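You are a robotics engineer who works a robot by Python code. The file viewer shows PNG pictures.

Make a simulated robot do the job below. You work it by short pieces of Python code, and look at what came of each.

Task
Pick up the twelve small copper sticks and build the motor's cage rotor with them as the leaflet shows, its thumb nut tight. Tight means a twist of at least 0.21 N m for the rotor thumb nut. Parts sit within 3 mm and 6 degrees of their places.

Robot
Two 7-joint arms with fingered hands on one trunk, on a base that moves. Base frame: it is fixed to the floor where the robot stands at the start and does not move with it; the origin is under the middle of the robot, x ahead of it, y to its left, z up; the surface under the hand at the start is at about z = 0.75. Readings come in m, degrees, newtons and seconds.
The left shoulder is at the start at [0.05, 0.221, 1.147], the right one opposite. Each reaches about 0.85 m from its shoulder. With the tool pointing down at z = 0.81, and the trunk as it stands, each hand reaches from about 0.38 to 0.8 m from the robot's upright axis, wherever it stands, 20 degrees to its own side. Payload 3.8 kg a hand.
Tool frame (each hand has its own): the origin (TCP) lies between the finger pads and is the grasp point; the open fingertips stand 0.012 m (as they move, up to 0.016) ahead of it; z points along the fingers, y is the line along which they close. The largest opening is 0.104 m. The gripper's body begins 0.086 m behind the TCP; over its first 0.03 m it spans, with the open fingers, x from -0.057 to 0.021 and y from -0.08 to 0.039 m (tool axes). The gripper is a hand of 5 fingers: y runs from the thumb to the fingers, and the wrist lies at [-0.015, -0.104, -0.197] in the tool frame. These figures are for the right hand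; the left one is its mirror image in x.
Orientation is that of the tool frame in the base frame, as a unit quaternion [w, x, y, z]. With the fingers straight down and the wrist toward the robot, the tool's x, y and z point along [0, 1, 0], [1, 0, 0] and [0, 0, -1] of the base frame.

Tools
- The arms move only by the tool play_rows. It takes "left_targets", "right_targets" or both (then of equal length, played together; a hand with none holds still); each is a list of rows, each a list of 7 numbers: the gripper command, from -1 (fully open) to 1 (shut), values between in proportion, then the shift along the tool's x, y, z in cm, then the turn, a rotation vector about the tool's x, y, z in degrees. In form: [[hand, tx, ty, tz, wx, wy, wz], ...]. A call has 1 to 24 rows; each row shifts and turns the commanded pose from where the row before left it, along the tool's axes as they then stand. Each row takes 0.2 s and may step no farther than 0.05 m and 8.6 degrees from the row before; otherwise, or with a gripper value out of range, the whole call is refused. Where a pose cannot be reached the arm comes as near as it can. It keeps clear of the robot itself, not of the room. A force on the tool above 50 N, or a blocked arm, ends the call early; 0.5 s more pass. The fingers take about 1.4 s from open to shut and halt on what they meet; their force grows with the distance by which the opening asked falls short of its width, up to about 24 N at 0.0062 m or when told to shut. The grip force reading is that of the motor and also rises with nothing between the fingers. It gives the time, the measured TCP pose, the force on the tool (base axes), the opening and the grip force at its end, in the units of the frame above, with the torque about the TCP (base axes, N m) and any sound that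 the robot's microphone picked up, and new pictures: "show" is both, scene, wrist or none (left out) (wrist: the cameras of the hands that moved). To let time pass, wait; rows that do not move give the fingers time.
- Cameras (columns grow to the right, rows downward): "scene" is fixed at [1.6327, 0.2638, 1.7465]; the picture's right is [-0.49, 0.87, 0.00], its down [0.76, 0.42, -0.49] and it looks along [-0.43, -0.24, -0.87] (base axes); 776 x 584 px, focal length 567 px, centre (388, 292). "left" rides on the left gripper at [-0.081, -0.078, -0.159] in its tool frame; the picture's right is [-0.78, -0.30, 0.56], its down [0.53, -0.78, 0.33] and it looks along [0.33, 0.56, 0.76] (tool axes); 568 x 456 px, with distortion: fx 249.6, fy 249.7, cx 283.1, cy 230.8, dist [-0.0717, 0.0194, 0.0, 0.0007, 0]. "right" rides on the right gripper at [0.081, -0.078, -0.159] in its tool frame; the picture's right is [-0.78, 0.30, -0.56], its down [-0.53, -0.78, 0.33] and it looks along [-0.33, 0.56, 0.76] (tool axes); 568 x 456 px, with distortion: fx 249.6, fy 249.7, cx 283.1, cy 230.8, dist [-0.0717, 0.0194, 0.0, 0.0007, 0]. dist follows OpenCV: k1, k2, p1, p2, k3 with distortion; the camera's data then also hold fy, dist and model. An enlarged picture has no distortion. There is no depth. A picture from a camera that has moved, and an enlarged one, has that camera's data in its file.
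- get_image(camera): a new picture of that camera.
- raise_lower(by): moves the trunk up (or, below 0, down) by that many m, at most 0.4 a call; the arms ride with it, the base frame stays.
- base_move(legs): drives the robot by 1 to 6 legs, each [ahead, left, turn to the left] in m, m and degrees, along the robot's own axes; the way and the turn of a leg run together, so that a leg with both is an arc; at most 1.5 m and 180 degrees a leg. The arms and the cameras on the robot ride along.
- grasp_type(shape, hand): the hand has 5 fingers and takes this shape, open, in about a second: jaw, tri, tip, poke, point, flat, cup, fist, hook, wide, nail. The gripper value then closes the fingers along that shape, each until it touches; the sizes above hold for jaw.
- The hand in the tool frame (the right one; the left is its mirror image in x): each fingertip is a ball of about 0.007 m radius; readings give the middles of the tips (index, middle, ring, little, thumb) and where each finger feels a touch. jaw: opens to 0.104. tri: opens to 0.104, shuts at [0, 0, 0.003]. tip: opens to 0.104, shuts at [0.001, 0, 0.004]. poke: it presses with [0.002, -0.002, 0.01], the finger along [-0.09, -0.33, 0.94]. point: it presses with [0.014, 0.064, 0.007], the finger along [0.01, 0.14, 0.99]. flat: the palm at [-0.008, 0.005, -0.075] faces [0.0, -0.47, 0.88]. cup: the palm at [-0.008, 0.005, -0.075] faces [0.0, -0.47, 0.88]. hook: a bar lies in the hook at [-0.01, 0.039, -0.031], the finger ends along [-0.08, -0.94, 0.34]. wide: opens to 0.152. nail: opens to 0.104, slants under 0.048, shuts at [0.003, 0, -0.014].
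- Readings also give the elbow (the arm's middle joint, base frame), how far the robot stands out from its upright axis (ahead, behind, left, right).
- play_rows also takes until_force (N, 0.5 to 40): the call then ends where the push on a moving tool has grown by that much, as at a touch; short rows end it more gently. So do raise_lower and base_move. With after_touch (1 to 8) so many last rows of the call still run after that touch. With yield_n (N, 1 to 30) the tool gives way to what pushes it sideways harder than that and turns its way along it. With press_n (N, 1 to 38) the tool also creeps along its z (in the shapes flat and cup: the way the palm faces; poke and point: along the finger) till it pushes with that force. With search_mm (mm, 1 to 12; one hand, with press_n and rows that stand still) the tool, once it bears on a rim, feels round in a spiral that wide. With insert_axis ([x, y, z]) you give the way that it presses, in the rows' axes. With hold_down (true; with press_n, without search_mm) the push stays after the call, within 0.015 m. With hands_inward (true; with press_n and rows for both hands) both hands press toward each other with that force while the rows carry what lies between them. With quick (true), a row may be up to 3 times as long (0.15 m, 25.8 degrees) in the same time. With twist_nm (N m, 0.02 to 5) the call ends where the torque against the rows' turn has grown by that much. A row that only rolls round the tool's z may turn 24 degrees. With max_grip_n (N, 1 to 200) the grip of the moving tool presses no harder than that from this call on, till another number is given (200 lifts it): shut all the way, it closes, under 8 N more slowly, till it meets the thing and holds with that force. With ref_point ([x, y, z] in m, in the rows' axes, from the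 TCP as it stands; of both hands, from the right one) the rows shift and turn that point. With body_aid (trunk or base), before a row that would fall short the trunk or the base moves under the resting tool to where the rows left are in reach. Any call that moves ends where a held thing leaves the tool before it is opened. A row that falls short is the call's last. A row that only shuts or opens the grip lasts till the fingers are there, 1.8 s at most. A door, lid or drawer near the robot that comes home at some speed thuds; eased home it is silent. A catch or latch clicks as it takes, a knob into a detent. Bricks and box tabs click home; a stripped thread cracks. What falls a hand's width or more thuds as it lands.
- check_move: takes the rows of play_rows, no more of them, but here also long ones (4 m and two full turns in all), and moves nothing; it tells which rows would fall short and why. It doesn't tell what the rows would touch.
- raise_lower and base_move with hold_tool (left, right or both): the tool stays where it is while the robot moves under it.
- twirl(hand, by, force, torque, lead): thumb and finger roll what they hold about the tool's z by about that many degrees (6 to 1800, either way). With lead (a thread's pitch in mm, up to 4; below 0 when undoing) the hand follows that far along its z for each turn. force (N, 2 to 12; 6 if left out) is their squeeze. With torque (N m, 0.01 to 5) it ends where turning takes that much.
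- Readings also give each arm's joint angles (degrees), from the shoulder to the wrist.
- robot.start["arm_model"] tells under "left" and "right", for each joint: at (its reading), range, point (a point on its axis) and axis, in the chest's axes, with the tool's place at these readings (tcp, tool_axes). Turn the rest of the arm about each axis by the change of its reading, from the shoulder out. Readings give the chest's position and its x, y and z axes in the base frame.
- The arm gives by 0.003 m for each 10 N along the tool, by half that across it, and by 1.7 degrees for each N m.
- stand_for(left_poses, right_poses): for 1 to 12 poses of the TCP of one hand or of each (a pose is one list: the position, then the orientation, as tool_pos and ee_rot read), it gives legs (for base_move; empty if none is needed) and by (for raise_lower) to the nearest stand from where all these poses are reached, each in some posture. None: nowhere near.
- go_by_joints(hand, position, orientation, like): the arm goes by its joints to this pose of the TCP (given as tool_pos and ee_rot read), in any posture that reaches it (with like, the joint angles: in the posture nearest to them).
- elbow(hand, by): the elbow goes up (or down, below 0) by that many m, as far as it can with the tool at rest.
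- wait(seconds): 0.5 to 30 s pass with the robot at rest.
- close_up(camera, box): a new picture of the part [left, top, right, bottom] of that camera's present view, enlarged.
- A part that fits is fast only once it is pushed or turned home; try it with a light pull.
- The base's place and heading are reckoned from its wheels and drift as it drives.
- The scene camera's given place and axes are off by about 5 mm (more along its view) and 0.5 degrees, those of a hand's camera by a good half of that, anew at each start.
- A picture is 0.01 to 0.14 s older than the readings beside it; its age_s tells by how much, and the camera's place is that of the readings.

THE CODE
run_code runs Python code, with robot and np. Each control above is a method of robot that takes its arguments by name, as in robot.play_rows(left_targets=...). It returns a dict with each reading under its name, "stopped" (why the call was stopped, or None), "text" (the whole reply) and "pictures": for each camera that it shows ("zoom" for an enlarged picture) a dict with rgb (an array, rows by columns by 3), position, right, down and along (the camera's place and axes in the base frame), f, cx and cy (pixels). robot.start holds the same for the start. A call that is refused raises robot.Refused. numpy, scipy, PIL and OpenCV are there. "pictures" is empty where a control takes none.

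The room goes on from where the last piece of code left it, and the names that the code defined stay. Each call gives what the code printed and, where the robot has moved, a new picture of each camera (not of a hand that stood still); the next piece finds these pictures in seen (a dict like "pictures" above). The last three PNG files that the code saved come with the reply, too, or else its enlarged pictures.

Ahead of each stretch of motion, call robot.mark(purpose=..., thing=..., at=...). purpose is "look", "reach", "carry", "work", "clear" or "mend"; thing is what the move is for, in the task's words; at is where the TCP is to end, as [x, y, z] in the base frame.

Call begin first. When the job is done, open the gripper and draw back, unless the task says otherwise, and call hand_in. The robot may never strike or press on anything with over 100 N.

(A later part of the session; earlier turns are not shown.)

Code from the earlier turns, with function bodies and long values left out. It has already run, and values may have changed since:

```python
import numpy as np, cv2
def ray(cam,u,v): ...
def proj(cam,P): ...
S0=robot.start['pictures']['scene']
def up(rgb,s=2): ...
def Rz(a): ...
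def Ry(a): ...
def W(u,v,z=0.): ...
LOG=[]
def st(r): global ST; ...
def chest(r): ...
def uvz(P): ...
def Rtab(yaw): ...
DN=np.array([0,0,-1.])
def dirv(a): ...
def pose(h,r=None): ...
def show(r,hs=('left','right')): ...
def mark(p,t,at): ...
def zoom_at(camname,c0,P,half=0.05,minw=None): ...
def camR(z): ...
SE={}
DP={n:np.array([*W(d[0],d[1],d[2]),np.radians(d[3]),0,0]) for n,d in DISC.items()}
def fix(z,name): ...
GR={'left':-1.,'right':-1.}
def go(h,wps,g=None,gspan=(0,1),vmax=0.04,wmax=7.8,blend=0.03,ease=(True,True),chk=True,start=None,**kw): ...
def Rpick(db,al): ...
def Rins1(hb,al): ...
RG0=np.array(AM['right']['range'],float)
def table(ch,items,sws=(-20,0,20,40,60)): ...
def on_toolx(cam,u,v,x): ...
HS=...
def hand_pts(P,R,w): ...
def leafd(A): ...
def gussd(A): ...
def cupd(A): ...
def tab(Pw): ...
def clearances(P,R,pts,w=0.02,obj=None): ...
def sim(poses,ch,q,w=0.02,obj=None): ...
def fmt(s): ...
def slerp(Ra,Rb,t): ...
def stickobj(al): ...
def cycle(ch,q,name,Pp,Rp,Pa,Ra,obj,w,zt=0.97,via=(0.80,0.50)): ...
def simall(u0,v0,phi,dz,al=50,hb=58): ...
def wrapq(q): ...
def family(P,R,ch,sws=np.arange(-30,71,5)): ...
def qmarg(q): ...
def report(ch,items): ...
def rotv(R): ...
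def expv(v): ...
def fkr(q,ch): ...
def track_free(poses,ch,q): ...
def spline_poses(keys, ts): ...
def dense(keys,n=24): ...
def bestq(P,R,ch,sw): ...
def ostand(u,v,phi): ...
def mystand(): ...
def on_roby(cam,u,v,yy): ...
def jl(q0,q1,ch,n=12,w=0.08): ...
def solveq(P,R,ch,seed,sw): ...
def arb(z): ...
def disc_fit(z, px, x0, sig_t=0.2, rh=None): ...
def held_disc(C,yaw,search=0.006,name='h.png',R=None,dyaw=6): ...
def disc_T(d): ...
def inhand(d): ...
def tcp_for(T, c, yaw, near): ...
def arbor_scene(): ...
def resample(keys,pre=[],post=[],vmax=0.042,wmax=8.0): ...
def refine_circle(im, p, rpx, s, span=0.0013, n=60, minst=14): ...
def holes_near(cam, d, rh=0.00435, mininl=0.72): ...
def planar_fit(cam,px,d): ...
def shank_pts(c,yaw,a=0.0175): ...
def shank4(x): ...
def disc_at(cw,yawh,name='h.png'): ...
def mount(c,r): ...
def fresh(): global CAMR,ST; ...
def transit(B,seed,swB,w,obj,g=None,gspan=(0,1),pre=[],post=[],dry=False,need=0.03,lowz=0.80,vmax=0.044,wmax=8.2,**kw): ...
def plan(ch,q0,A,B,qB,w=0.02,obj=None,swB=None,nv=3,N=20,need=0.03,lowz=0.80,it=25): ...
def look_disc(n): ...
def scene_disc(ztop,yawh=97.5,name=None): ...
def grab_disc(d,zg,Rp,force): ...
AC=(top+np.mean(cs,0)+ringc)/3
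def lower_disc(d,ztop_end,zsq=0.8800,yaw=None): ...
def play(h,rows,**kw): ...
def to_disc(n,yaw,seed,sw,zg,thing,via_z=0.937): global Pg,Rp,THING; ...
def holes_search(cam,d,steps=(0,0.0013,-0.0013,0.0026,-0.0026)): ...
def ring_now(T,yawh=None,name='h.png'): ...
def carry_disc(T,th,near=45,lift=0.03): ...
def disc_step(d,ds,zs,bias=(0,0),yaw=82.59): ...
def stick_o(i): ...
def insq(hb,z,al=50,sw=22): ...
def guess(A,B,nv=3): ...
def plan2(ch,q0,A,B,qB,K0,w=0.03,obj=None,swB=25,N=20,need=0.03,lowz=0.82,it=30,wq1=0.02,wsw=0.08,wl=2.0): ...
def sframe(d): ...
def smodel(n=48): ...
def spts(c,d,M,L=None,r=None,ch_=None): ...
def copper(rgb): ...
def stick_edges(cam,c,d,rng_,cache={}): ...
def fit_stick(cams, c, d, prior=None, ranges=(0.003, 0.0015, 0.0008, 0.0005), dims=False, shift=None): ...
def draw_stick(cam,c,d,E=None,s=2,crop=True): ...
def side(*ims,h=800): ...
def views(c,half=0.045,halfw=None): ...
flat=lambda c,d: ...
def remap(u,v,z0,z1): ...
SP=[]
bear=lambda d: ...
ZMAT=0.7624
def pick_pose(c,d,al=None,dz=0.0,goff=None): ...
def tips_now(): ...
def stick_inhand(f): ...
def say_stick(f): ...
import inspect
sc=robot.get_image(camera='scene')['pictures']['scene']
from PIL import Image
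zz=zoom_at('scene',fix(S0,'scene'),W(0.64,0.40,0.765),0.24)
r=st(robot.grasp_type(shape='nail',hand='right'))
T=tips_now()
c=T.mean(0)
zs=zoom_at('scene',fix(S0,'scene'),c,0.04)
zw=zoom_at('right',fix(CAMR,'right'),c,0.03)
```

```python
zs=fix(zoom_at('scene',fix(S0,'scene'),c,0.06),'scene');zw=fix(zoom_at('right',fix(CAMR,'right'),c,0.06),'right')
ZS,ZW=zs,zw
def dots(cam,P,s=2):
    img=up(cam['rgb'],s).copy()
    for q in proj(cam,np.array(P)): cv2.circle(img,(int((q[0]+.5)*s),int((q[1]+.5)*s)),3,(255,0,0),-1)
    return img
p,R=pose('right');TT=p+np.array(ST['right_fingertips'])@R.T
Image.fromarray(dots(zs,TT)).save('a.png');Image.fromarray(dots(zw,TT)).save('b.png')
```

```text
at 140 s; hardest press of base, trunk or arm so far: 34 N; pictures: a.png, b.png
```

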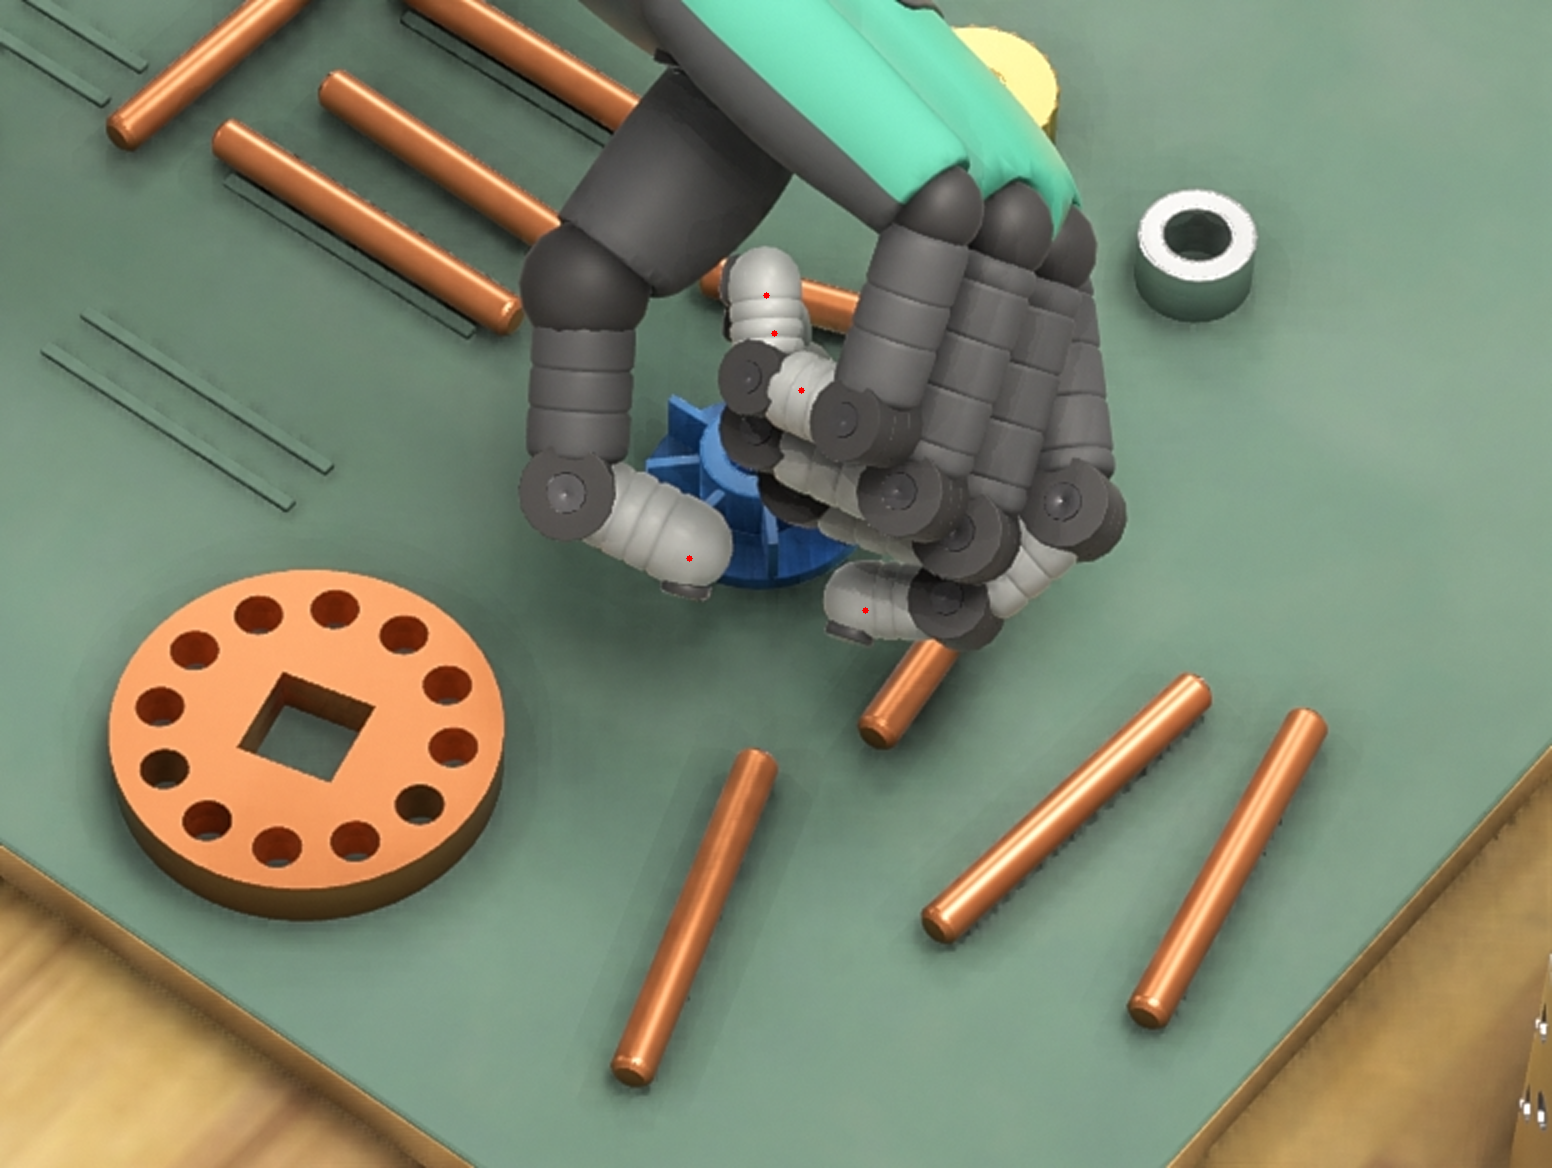

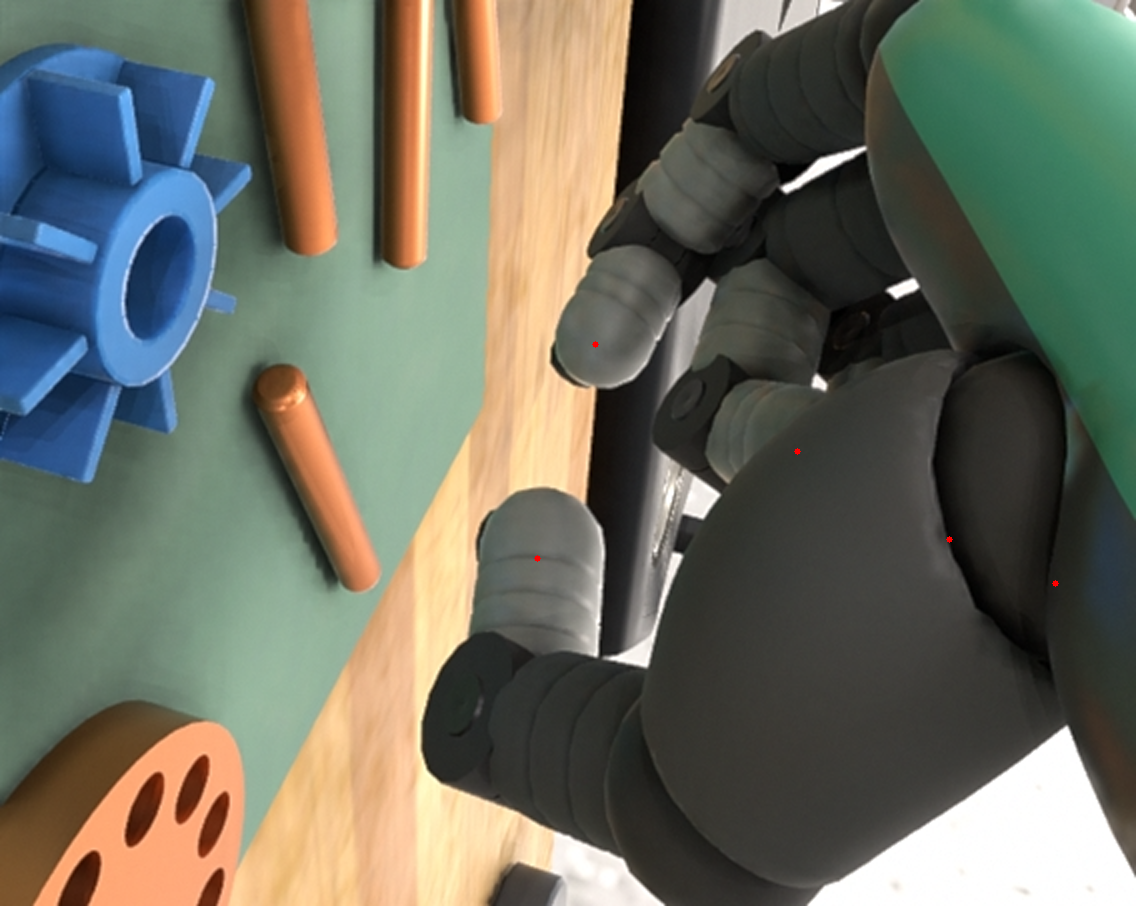

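```python
p,R=pose('right')
def joint(ps,pw):
    a,da=ray(ZS,ps[0]/2,ps[1]/2);b,db=ray(ZW,pw[0]/2,pw[1]/2)
    # a+s da + 2w x = b + t db
    s,w,t=np.linalg.solve(np.stack([da,2*R[:,0],-db],1),b-a);C=a+s*da+w*R[:,0];return R.T@(C-p)*1000,w*1000
for n,ps,pw in [('thumb IP',(566,494),(462,708)),('idx DIP',(946,600),(620,215)),('idx PIP',(1062,500),(724,72))]:
    print(n,joint(ps,pw))
for n,ps,x in [('little PIP',(843,422),-0.050),('little DIP',(748,378),-0.045),('ring PIP',(898,490),-0.035),('ring DIP',(752,430),-0.033),('mid PIP',(958,535),-0.016),('th MCP',(584,285),0.0)]:
    a,da=ray(ZS,ps[0]/2,ps[1]/2);s=(x-R[:,0]@(a-p))/(R[:,0]@da);print(n,R.T@(a+s*da-p)*1000)
zs,zw=views(SP[2][0]);f=fit_stick([zs,zw],*SP[2],prior=flat,shift=1);print(uvz(f['c']),bear(f['d']),f['sh']*1000,f['n'],f['med'],uvz(SP[2][0]))
print([ (i,uvz(SP[i][0]).round(4).tolist(),round(bear(SP[i][1]),1)) for i in range(12)])
print(HS)
```

```text
thumb IP (array([  1.7491, -39.2165, -20.3121]), np.float64(6.424473844088146))
idx DIP (array([ -4.2376,  31.6505, -20.1373]), np.float64(13.486325404478906))
idx PIP (array([  0.1452,  45.6809, -41.0652]), np.float64(12.151791201317891))
little PIP [-50.      12.4237 -45.3723]
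little DIP [-45.      -5.7171 -48.2492]
ring PIP [-35.      21.7258 -36.4631]
ring DIP [-33.      -5.1136 -39.8287]
mid PIP [-16.      30.5722 -31.1047]
th MCP [  0.     -46.0178 -55.4197]
[0.7747 0.4558 0.7664] 18.114276055068014 [ 0.3181 -1.2562 -0.1899] [105, 81] 0.0481916422121828 [0.7747 0.4559 0.7672]
[(0, [0.71, 0.5252, 0.7672], np.float64(10.5)), (1, [0.7163, 0.4951, 0.7672], np.float64(-5.7)), (2, [0.7747, 0.4559, 0.7672], np.float64(18.1)), (3, [0.6887, 0.4547, 0.7672], np.float64(6.4)), (4, [0.6461, 0.4046, 0.7672], np.float64(107.1)), (5, [0.6648, 0.3213, 0.7672], np.float64(85.8)), (6, [0.5292, 0.3184, 0.7672], np.float64(87.6)), (7, [0.6334, 0.3146, 0.7672], np.float64(87.7)), (8, [0.6854, 0.3128, 0.7672], np.float64(87.6)), (9, [0.4617, 0.3132, 0.7672], np.float64(87.0)), (10, [0.6603, 0.2645, 0.7672], np.float64(-4.2)), (11, [0.526, 0.2282, 0.7672], np.float64(87.6))]
[[-0.015 -0.104 -0.197  0.05 ]
 [-0.015 -0.072 -0.155  0.042]
 [-0.015 -0.05  -0.125  0.036]
 [-0.015 -0.025 -0.105  0.036]
 [-0.035  0.005 -0.085  0.022]
 [ 0.     0.012 -0.085  0.022]
 [ 0.    -0.04  -0.07   0.023]
 [ 0.081 -0.078 -0.159  0.021]
 [ 0.045 -0.077 -0.158  0.008]
 [-0.028  0.022 -0.035  0.011]
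 [-0.044  0.012 -0.043  0.01 ]
 [-0.009  0.028 -0.035  0.011]]
at 140 s; hardest press of base, trunk or arm so far: 34 N; pictures: 379_zoom.png, 380_zoom.png
```

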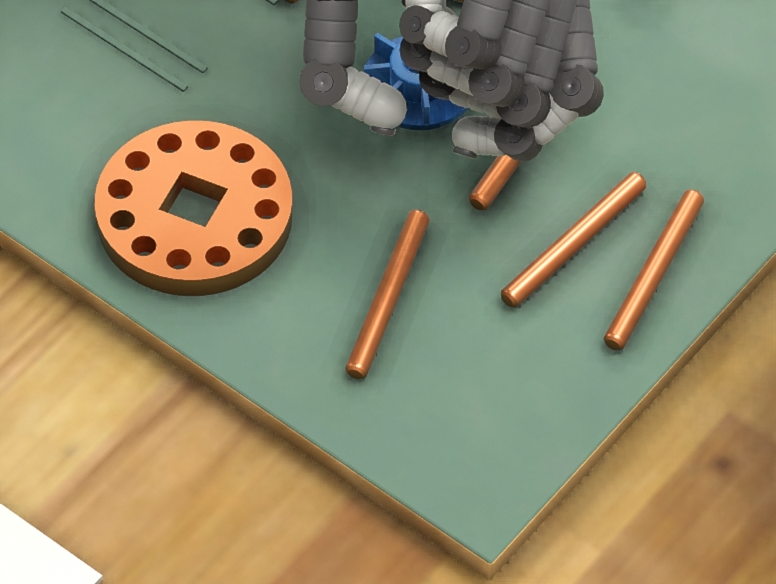

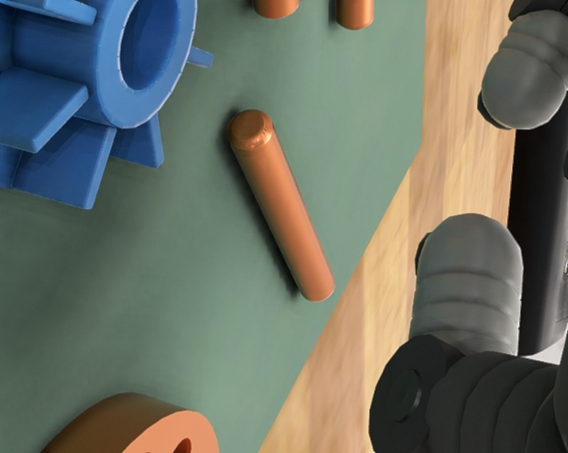

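```python
PINN=np.array([0.0026,-0.0008,-0.0144])
def npick(c,d,al=50,goff=0.029,h=0.0125):
    R=Rpick(bear(d),al);pin=c-d*goff;pin=np.array([pin[0],pin[1],ZMAT+h]);return pin-R@PINN,R
def dn_axis(): return [float(x) for x in pose('right')[1].T@DN]
def tell():
    p,R=pose('right');T=np.array(ST['right_fingertips'])[[0,4]]
    print(' t',ST['clock'],ST['stopped'],'F',ST['right_force'],ST.get('right_mean force'),'op',ST['right_opening'],'gf',ST['right_gripper_force'],'tips',T.tolist(),[uvz(x) for x in p+T@R.T],'touch',ST.get('right_touch'))
    ex=[l for l in ST['text'].split('\n') if not l.split(':')[0].startswith(('left_','right_','clock','trunk','robot x','stands','chest','right joints','hardest','stops so'))]
    if ex: print('  ',ex)
cs=f['c']-f['sh'];ds=f['d'];print(uvz(cs))
cs=f['c']-0.5*f['sh']
P,R=npick(cs,ds);print(uvz(P))
mark('mend','copper stick 1: grip anew with the nails',P)
go('right',[(P+[0,0,0.012],R),(P,R)],g=0.721,gspan=(0,0.4),vmax=0.012,blend=0.006);tell()
play('right',[[0.721,0,0,0,0,0,0]]*4,press_n=3,insert_axis=dn_axis());tell()
zs,zw=views(cs-ds*0.02,0.04,0.03);Image.fromarray(zs['rgb']).save('a.png');Image.fromarray(zw['rgb']).save('b.png')
```

```text
[0.7742 0.457  0.7666]
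[0.7587 0.4521 0.7676]
  track [ 0.28    1.2179 -0.6845] [-0.0692  0.3178 -0.2434]
 t 140.9 None F [0.5, 0.3, 0.1] None op 0.0142 gf 0.0 tips [[0.0034, 0.0156, -0.0124], [0.0024, -0.0151, -0.0146]] [array([0.7438, 0.4647, 0.7711]), array([0.7522, 0.4351, 0.7733])] touch None
  track [0. 0. 0.] [0. 0. 0.]
 t 142.0 None F [-0.3, 0.1, 1.1] [0.31, 0.35, -0.05] op 0.0142 gf 0.0 tips [[0.0034, 0.0156, -0.0124], [0.0024, -0.0151, -0.0146]] [array([0.7418, 0.4633, 0.7675]), array([0.7501, 0.4337, 0.7698])] touch [None, None, None, None, [0.0071, -0.0102, -0.0073]]
at 142 s; hardest press of base, trunk or arm so far: 34 N; pictures: scene, right, a.png, b.png
```

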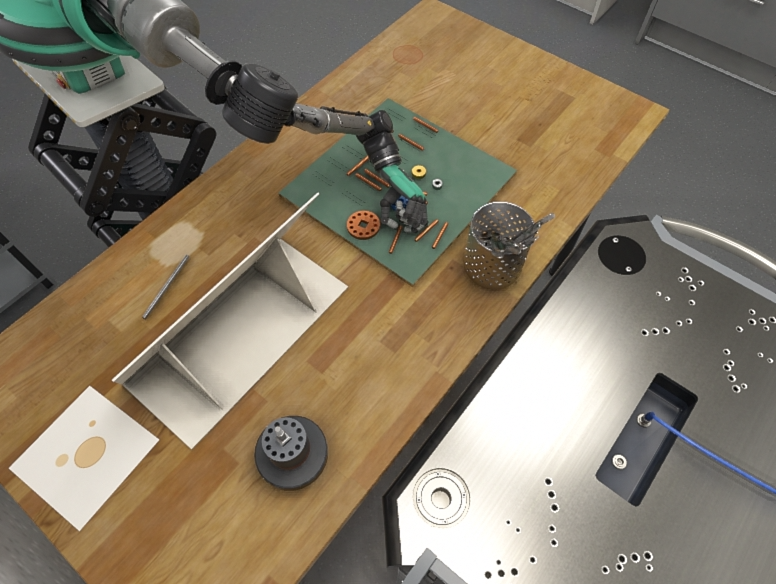

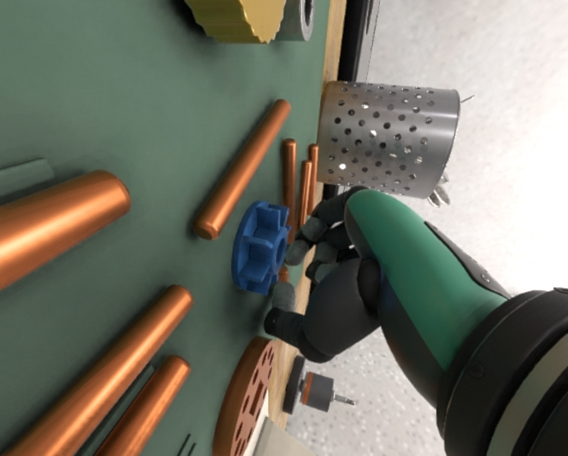

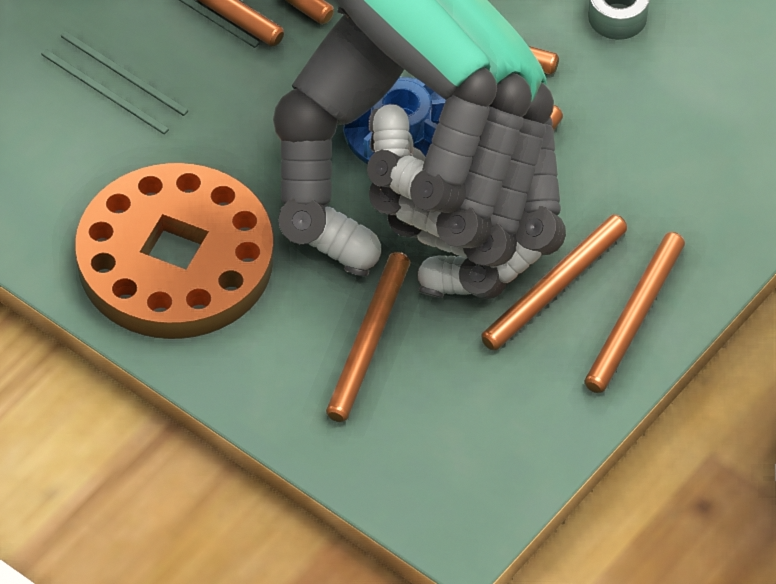

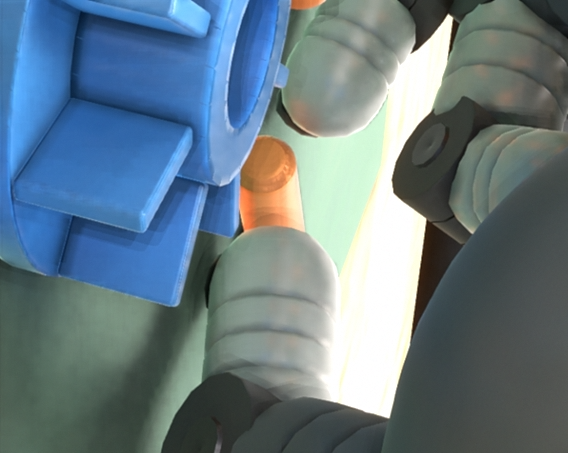

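```python
play('right',[[0.721,0,0,0,0,0,0]]*2+[[1,0,0,0,0,0,0]]*5,press_n=3,insert_axis=dn_axis(),max_grip_n=5);tell()
zs,zw=views(cs-ds*0.02,0.04,0.03);Image.fromarray(zs['rgb']).save('a.png');Image.fromarray(zw['rgb']).save('b.png')
```

```text
track [0. 0. 0.] [0. 0. 0.]
 t 144.6 None F [-0.5, 2.1, 3.4] [0.06, 1.65, 2.94] op 0.0034 gf 5.0 tips [[0.0045, 0.0086, -0.0139], [0.0032, -0.0094, -0.0152]] [array([0.7412, 0.4583, 0.769 ]), array([0.7465, 0.4411, 0.7708])] touch [[0.0048, 0.0032, -0.0085], None, None, None, [0.0037, -0.0048, -0.011]]
at 145 s; hardest press of base, trunk or arm so far: 34 N; pictures: scene, right, a.png, b.png
```

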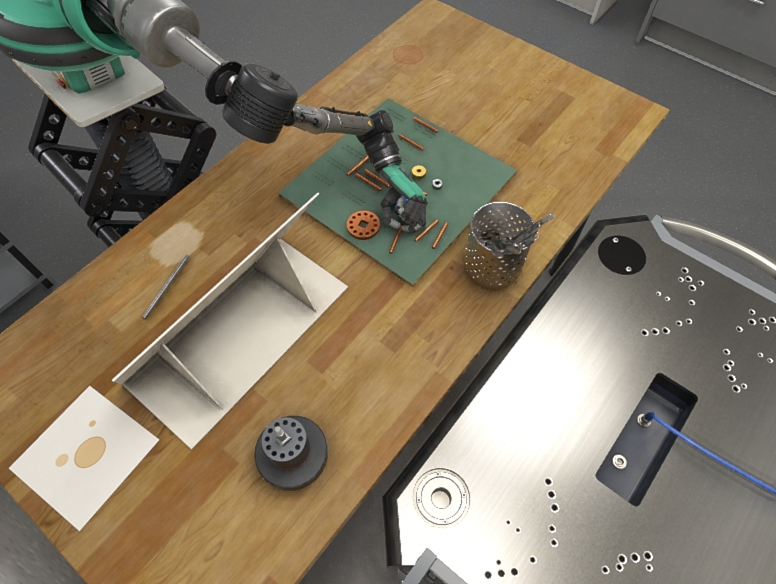

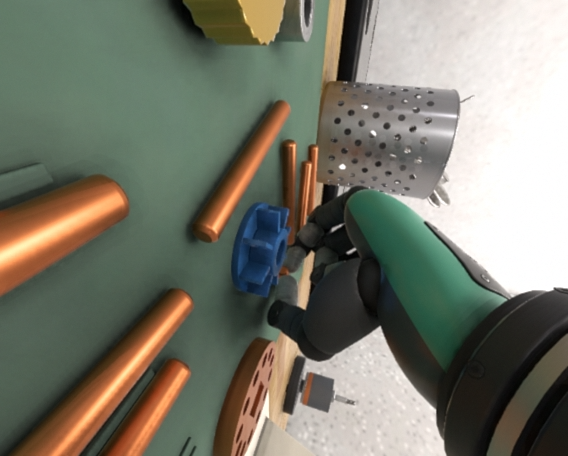

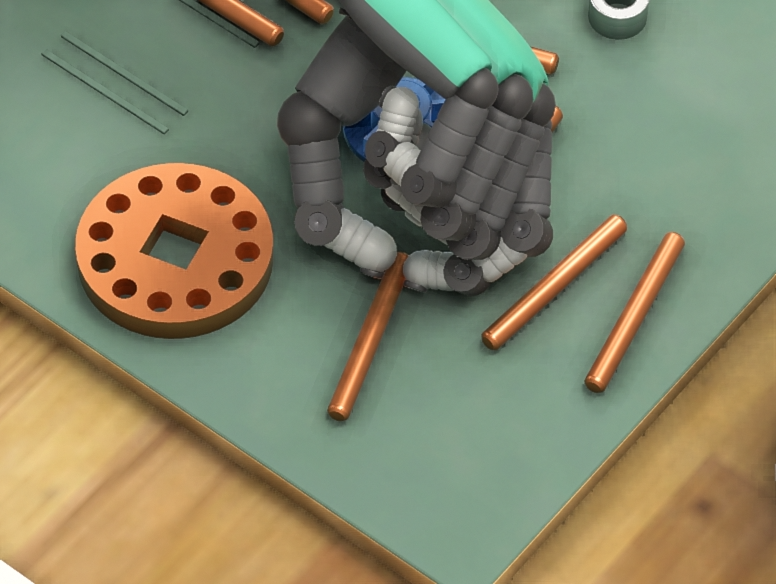

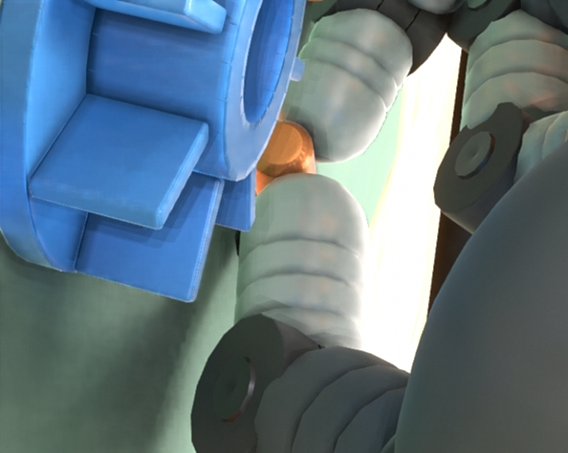

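```python
p,R=pose('right');mark('carry','copper stick 1',p+[0,0,0.04])
u_=R.T@np.array([0,0,1.])
play('right',[[1,*(u_*s),0,0,0] for s in (0.4,0.8,0.8,0.8,0.8,0.5)]);tell()
zs,zw=views(cs+[0,0,0.03],0.05,0.05);Image.fromarray(zs['rgb']).save('a.png');Image.fromarray(zw['rgb']).save('b.png')
```

```text
track [0. 0. 0.] [0. 0. 0.]
 t 146.0 stopped in row 5 (right hand): the held thing left the tool; the commanded pose is now the measured one F [-0.2, 0.4, -0.8] None op 0.0 gf 3.1 tips [[0.0044, 0.0032, -0.0142], [0.0034, -0.0089, -0.0156]] [array([0.7452, 0.45  , 0.7885]), array([0.7485, 0.4383, 0.7902])] touch None
   ['stopped in row 5 (right hand): the held thing left the tool; the commanded pose is now the measured one']
at 146 s; hardest press of base, trunk or arm so far: 34 N; pictures: scene, right, a.png, b.png
```

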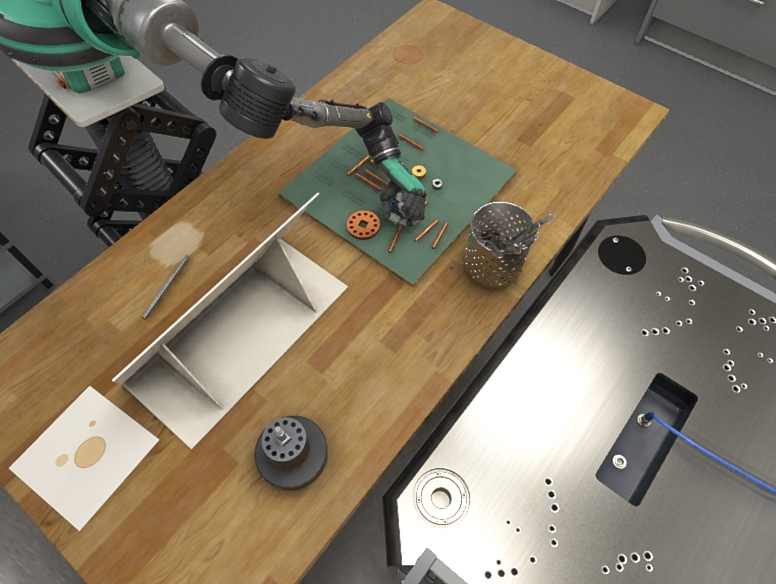

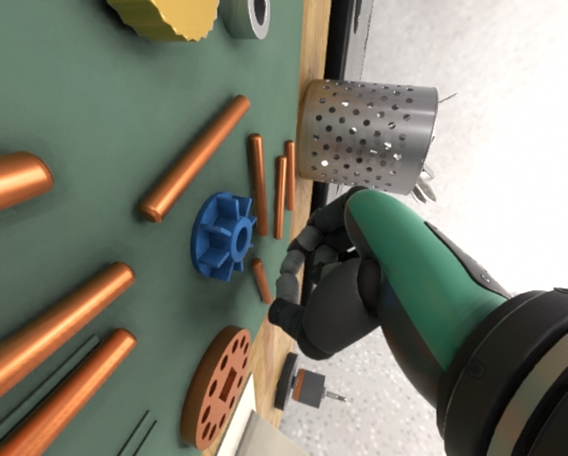

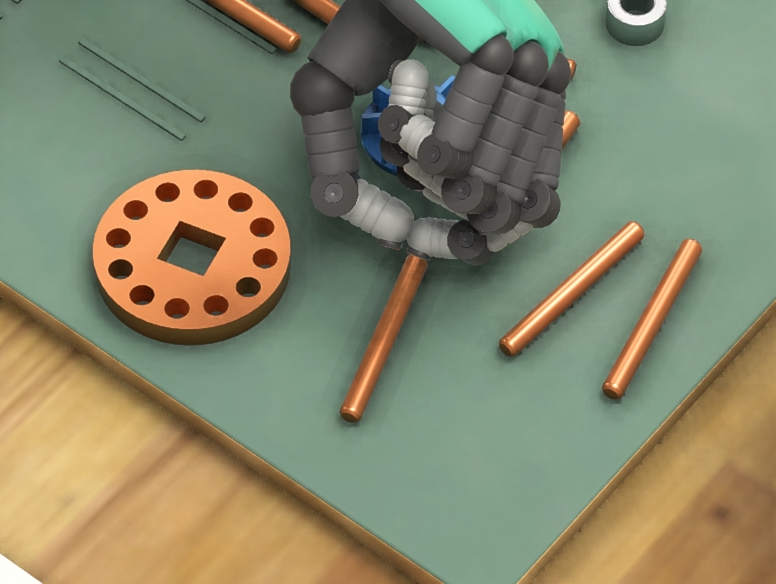

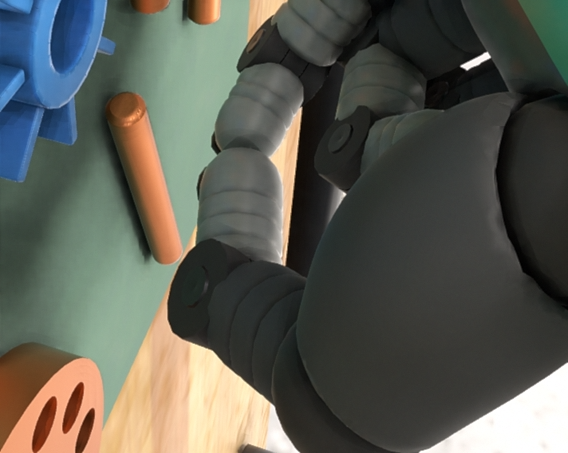

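```python
zs,zw=views(SP[2][0]);f=fit_stick([zs,zw],f['c'],f['d'],prior=flat,shift=1);print(uvz(f['c']),bear(f['d']),f['sh']*1000,f['n'],f['med'])
SP[2]=[f['c'],f['d']]
ch=chest(ST);q0=np.array(ST['right_joint angles'])
P,R,pts,J=fkr(q0,ch);print([uvz(x).round(3).tolist() for x in pts],uvz(P));print(np.linalg.norm(pts[3]-pts[1]),np.linalg.norm(pts[5]-pts[3]));print(RG0)
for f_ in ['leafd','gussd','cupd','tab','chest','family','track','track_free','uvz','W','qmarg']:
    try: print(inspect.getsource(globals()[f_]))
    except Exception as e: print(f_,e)
seenz=set()
for r in LOG:
    if 'chest position' in r:
        b=r['robot x, y, heading'];cp=np.array(r['chest position']);A=np.array(r['chest axes']);h=np.radians(b[2]);fw=np.array([np.cos(h),np.sin(h),0])
        k=round(cp[2],2)
        if k not in seenz: seenz.add(k);print(r['clock'],cp[2],'ahead %.3f'%((cp-[b[0],b[1],0])@fw),'bow %.1f'%np.degrees(np.arcsin(-A[0][2])),r['trunk travel left (down, up)'],r['stands out'])
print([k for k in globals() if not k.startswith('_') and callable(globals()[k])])
```

```text
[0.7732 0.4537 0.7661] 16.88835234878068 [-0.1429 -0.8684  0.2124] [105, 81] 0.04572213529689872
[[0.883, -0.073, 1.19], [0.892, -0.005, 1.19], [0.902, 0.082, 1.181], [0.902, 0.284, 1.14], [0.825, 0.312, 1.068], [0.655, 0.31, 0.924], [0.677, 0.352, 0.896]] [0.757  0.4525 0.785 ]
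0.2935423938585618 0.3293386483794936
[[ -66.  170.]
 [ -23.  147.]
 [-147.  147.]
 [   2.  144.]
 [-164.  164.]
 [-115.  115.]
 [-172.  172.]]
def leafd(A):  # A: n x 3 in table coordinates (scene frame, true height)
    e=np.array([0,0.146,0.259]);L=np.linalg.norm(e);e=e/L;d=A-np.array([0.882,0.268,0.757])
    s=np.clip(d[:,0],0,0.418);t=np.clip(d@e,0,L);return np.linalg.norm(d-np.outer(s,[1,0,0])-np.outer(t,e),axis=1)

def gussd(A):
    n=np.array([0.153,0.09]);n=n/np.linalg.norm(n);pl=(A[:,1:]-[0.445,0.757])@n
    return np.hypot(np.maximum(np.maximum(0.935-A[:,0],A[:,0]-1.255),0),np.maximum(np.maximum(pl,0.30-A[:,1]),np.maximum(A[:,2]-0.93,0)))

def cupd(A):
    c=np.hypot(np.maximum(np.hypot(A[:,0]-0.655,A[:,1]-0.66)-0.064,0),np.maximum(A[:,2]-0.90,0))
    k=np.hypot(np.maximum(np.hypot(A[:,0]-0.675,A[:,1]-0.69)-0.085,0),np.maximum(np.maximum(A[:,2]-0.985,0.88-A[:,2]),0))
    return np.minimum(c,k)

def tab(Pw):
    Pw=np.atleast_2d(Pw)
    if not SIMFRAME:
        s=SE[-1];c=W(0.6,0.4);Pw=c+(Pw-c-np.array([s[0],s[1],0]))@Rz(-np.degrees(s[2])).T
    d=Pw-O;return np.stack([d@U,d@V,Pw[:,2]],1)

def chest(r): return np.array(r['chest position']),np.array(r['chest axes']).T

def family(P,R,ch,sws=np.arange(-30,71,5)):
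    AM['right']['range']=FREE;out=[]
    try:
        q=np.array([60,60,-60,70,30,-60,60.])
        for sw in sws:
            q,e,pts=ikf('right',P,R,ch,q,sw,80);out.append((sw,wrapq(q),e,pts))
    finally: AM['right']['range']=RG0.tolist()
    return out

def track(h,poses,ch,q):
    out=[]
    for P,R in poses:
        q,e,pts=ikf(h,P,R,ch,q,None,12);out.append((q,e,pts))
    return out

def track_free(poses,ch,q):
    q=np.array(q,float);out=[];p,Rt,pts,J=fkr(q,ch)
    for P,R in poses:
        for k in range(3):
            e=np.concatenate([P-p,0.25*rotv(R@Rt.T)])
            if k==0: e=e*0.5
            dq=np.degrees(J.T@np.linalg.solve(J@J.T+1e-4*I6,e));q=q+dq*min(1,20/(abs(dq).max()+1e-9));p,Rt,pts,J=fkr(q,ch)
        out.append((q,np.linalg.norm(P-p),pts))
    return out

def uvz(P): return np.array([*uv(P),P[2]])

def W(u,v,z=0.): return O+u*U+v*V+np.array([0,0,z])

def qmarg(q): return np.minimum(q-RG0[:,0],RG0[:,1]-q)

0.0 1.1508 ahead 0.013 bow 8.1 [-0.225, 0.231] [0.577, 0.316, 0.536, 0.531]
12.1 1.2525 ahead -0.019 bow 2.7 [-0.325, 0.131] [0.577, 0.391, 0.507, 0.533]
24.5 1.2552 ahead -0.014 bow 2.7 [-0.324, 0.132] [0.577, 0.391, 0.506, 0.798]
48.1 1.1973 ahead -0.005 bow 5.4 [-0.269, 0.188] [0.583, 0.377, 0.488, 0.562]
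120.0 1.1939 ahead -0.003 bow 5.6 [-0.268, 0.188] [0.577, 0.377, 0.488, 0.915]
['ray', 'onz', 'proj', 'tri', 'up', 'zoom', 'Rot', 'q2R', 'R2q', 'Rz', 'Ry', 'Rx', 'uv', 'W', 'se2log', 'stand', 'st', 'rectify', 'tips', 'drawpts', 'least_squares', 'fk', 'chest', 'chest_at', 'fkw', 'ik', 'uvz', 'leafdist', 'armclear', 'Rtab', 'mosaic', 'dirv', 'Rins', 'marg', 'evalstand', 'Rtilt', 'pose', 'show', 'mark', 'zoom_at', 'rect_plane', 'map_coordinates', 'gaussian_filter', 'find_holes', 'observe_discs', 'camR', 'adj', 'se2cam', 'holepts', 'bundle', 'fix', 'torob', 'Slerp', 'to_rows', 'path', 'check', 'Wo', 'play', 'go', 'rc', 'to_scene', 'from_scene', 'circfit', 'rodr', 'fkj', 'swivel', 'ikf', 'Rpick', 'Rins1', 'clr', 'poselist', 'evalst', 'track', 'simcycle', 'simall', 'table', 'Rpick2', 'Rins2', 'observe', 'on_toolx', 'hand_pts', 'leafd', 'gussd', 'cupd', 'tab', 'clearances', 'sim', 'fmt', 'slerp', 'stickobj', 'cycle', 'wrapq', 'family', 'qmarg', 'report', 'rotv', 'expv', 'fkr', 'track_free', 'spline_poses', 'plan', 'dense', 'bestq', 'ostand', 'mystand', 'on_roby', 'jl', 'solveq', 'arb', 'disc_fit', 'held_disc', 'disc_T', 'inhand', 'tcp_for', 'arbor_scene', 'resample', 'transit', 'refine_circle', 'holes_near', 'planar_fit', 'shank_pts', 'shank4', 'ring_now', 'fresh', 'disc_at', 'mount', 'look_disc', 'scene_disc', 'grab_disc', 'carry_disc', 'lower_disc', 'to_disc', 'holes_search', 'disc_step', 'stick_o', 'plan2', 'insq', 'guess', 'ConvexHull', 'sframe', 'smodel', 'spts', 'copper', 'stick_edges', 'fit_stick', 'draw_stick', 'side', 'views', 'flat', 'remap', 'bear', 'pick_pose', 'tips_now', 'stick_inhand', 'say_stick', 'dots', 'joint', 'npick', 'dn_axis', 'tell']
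at 146 s; hardest press of base, trunk or arm so far: 34 N; pictures: 399_zoom.png, 400_zoom.png
```

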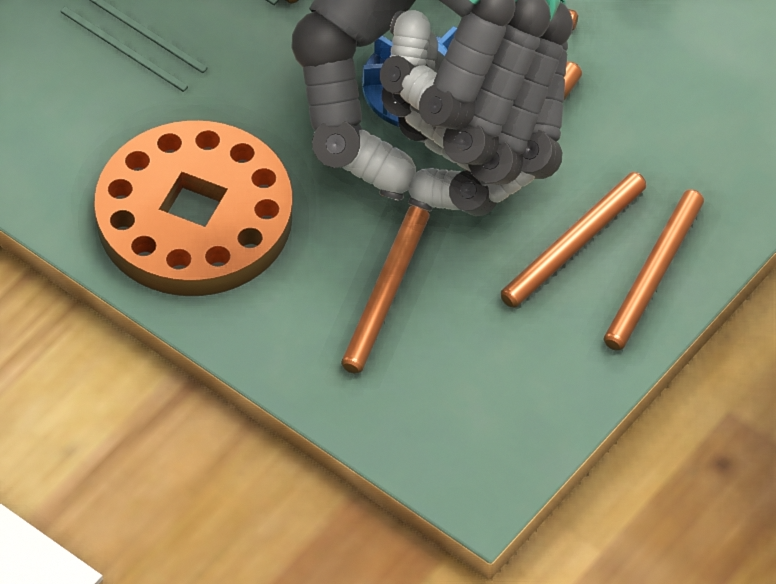

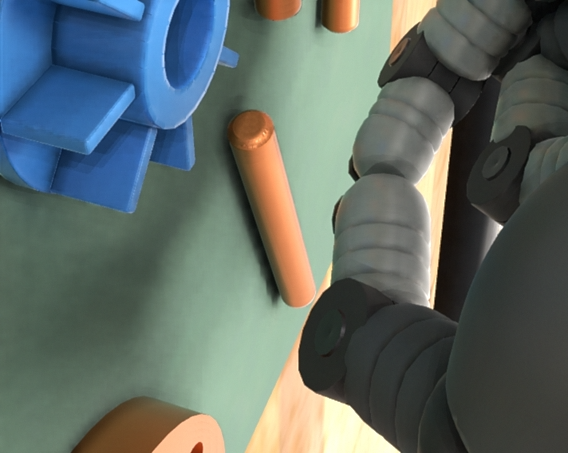

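```python
ch0=chest(ST)
def chs(du=0,dz=0,dh=0):
    # chest for a base shifted du along the table edge, trunk raised dz, heading turned dh
    c,A=ch0;fw=A[:,0].copy();fw[2]=0;fw/=np.linalg.norm(fw)
    Ut=W(*(np.array([1,0])))-W(0,0);Ut=Rz(np.degrees(SE[-1][2]))@Ut
    bow=-53*dz;A2=A@Ry(bow);return c+Ut*du+np.array([0,0,dz])+fw*(-0.28*dz),Rz(dh)@A2
def geo(S,Wr,sw):
    a=Wr-S;d=np.linalg.norm(a);a=a/d;l1,l2=0.2935,0.3293
    if d>l1+l2-0.004: return None
    x=(l1*l1-l2*l2+d*d)/(2*d);h=np.sqrt(l1*l1-x*x);upv=np.array([0,0,1.])-a*a[2];upv/=np.linalg.norm(upv);out=np.cross(a,upv)
    return S+a*x+h*(np.cos(np.radians(sw))*out+np.sin(np.radians(sw))*upv)
tt=np.linspace(0,1,34)[:,None]
H=AC.copy() if len(AC)==3 else np.array([*AC,0])
res=[]
for zw_ in (0.91,0.925,0.94,0.96):
  for du in (-0.1,-0.05,0,0.05,0.1,0.15,0.2):
    best=None
    for dz in (-0.12,-0.08,-0.04,0,0.04):
        c=chs(du,dz);S=fkr(q0,c)[2][1]
        for be in range(160,230,4):
            Wr=np.array([H[0],H[1],zw_])+dirv(be)*0.212
            for sw in range(30,181,10):
                E=geo(S,Wr,sw)
                if E is None: break
                F=tab(E+tt*(Wr-E));dd=leafd(F);k=dd.argmin()
                if best is None or dd[k]>best[0]: best=(dd[k],dz,be,sw,k/33,np.linalg.norm(Wr-S))
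    print(zw_,du,None if best is None else np.round(best,3))
print(Ry(10))
```

```text
0.91 -0.1 [  0.01   -0.12  200.    180.      0.424   0.596]
0.91 -0.05 [  0.014  -0.12  196.    180.      0.424   0.586]
0.91 0 [  0.011  -0.12  196.    180.      0.394   0.571]
0.91 0.05 [  0.006  -0.04  196.    110.      0.515   0.586]
0.91 0.1 [  0.008  -0.04  196.     90.      0.515   0.58 ]
0.91 0.15 [  0.009  -0.04  196.     90.      0.515   0.579]
0.91 0.2 [  0.007  -0.08  196.     80.      0.515   0.565]
0.925 -0.1 [  0.01   -0.12  200.    180.      0.455   0.593]
0.925 -0.05 [  0.013  -0.12  196.    180.      0.424   0.583]
0.925 0 [  0.012  -0.04  196.    100.      0.515   0.589]
0.925 0.05 [  0.016  -0.04  196.    100.      0.545   0.58 ]
0.925 0.1 [  0.019  -0.04  196.     90.      0.545   0.574]
0.925 0.15 [  0.019  -0.04  196.     90.      0.545   0.573]
0.925 0.2 [  0.018  -0.04  196.     80.      0.545   0.577]
0.94 -0.1 [  0.01   -0.12  196.    180.      0.455   0.599]
0.94 -0.05 [  0.014  -0.04  200.    100.      0.576   0.587]
0.94 0 [  0.023  -0.04  196.    100.      0.545   0.584]
0.94 0.05 [  0.027  -0.04  192.    100.      0.545   0.587]
0.94 0.1 [  0.03   -0.04  192.     90.      0.545   0.582]
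0.94 0.15 [  0.031  -0.04  192.     90.      0.545   0.581]
0.94 0.2 [  0.029  -0.04  192.     80.      0.545   0.585]
0.96 -0.1 [  0.018  -0.04  200.    110.      0.606   0.599]
0.96 -0.05 [  0.03   -0.04  196.    100.      0.576   0.591]
0.96 0 [  0.038  -0.04  192.    100.      0.545   0.589]
0.96 0.05 [  0.042  -0.04  192.    100.      0.576   0.58 ]
0.96 0.1 [  0.045  -0.04  192.     90.      0.576   0.575]
0.96 0.15 [  0.045  -0.04  192.     90.      0.576   0.574]
0.96 0.2 [  0.043  -0.04  192.     90.      0.576   0.578]
[[ 0.9848  0.      0.1736]
 [ 0.      1.      0.    ]
 [-0.1736  0.      0.9848]]
at 146 s; hardest press of base, trunk or arm so far: 34 N; pictures: none, as the robot has not moved
```

```python
print(DP['cB'])
cB=np.array(DP['cB'][:3]) if not isinstance(DP['cB'],dict) else None
GN=np.array([0.0035,-0.0005,-0.0092])
CB=W(0.7871,0.3788,0.7732)
items=[]
for hb in (60,75,90,105,120,135,150):
    R=Rins1(hb,0);hp=CB-dirv(hb)*0.0265;hp[2]=0.832;items.append(('ring%d'%hb,hp-R@GN,R))
for y in (30,60,90,120,150):
    items.append(('re%d'%y,W(0.79,0.353,0.83),Rtab(y)))
for i in range(12):
    for sg in (1,-1):
        c,d=SP[i];d=d*sg;d[2]=0;R=Rpick(bear(d),0);pin=c-d*0.029;pin[2]=0.7664;items.append(('s%d %d'%(i,bear(d)),pin-R@GN,R))
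report(ch0,items)
```

```text
[ 1.0603 -0.1532  0.7732  0.4721 -0.     -0.0001]
ring60   none
ring75   none
ring90   none
ring105  sw -30..-30 [ -29   32    0  103  -53 -110 -155] [ -29   32    0  103  -53 -110 -155] fore 0.143..0.143 d 0.432
ring120  sw  -5..  5 [ -42   41   -2  108  -52 -102 -145] [ -41   49   -8  108  -44 -108 -140] fore 0.130..0.126 d 0.413
ring135  sw  25.. 50 [ -54   48   -2  109  -55  -94 -134] [ -45   69  -22  109  -37 -108 -121] fore 0.103..0.103 d 0.409
ring150  sw  70.. 70 [ -60   71  -15  106  -50  -99 -114] [ -60   71  -15  106  -50  -99 -114] fore 0.069..0.069 d 0.421
re30     sw  -5.. 50 [ 128  120 -140  115   46 -110  145] [  1 115 -46 115  81 -71 164] fore 0.120..0.187 d 0.383
re60     sw -20.. 55 [ 133  139 -139  126   20 -102  107] [  7 119 -56 126  57 -61 155] fore 0.142..0.184 d 0.338
re90     sw  -5.. 70 [ 113  140 -130  131   22  -75   89] [  1 127 -63 131  27 -45 156] fore 0.144..0.156 d 0.313
re120    sw  15.. 70 [  93  140 -122  129   30  -43   71] [ 16 127 -81 129  -8 -32 151] fore 0.113..0.112 d 0.321
re150    sw  20.. 60 [  89  140 -119  121   69  -23   11] [ 39 128 -98 121 -58 -11 162] fore 0.065..0.064 d 0.358
s0 10    sw  35.. 40 [  93   93 -131   79   46  -37   95] [ 18  93 -59  79  47 -34  98] fore 0.088..0.095 d 0.517
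s0 -169  none
s1 -5    sw  35.. 35 [ 55  91 -93  84  47 -50 111] [ 55  91 -93  84  47 -50 111] fore 0.105..0.105 d 0.502
s1 174   none
s2 16    sw -20.. 60 [ 140  142 -140  102   24  -56   54] [ 10 106 -69 102  19 -30 134] fore 0.058..0.087 d 0.438
s2 -163  none
s3 6     sw  30.. 35 [  92   93 -128   93   39  -50  109] [ 19  93 -58  93  40 -48 112] fore 0.110..0.119 d 0.472
s3 -173  none
s4 107   sw  30.. 35 [ 107  100 -141   81  146  -33  -85] [  91   97 -129   81  154  -32  -89] fore 0.064..0.069 d 0.511
s4 -72   sw -30.. 45 [  28   51  -15   57   28 -108  136] [  92   61 -137   57   98  -80  151] fore 0.123..0.191 d 0.573
s5 85    sw  15.. 55 [ 111  117 -141  110   72  -21   -5] [  7 106 -63 110 -66 -10 159] fore 0.093..0.122 d 0.407
s5 -94   none
s6 87    sw  -5.. 30 [-12  66  -2  94  66 -35  -1] [ 100   83 -136   94   70  -12   21] fore 0.091..0.136 d 0.467
s6 -92   sw -30.. 60 [  64   31  -45   15   41 -105  154] [  77   30 -142   14  131  -95  154] fore 0.277..0.288 d 0.622
s7 87    sw  20.. 50 [ 108  108 -141  108   70  -17    3] [  0 103 -52 108 -51  -6 144] fore 0.104..0.136 d 0.415
s7 -92   none
s8 87    sw  10.. 55 [ 113  124 -141  112   75  -25  -15] [ 20 107 -76 112 -73 -10 162] fore 0.088..0.110 d 0.397
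s8 -92   none
s9 87    sw -30.. 35 [ 10  50  -6  83  56 -48  -9] [  99   69 -136   83   81  -11   20] fore 0.097..0.172 d 0.504
s9 -92   none
s10 -4   sw -30.. 25 [-16  47   0 116   7 -96 104] [  98   79 -137  116   40  -78  143] fore 0.105..0.145 d 0.382
s10 175  sw  35.. 50 [ -33   93   -6   87  139  -60 -125] [ -41  103   -7   87  155  -55 -134] fore 0.119..0.148 d 0.490
s11 87   sw -20.. 25 [-13  55  -1 108  43 -45  13] [  92   82 -128  108   31  -23   63] fore 0.094..0.138 d 0.415
s11 -92  none
at 146 s; hardest press of base, trunk or arm so far: 34 N; pictures: none, as the robot has not moved
```

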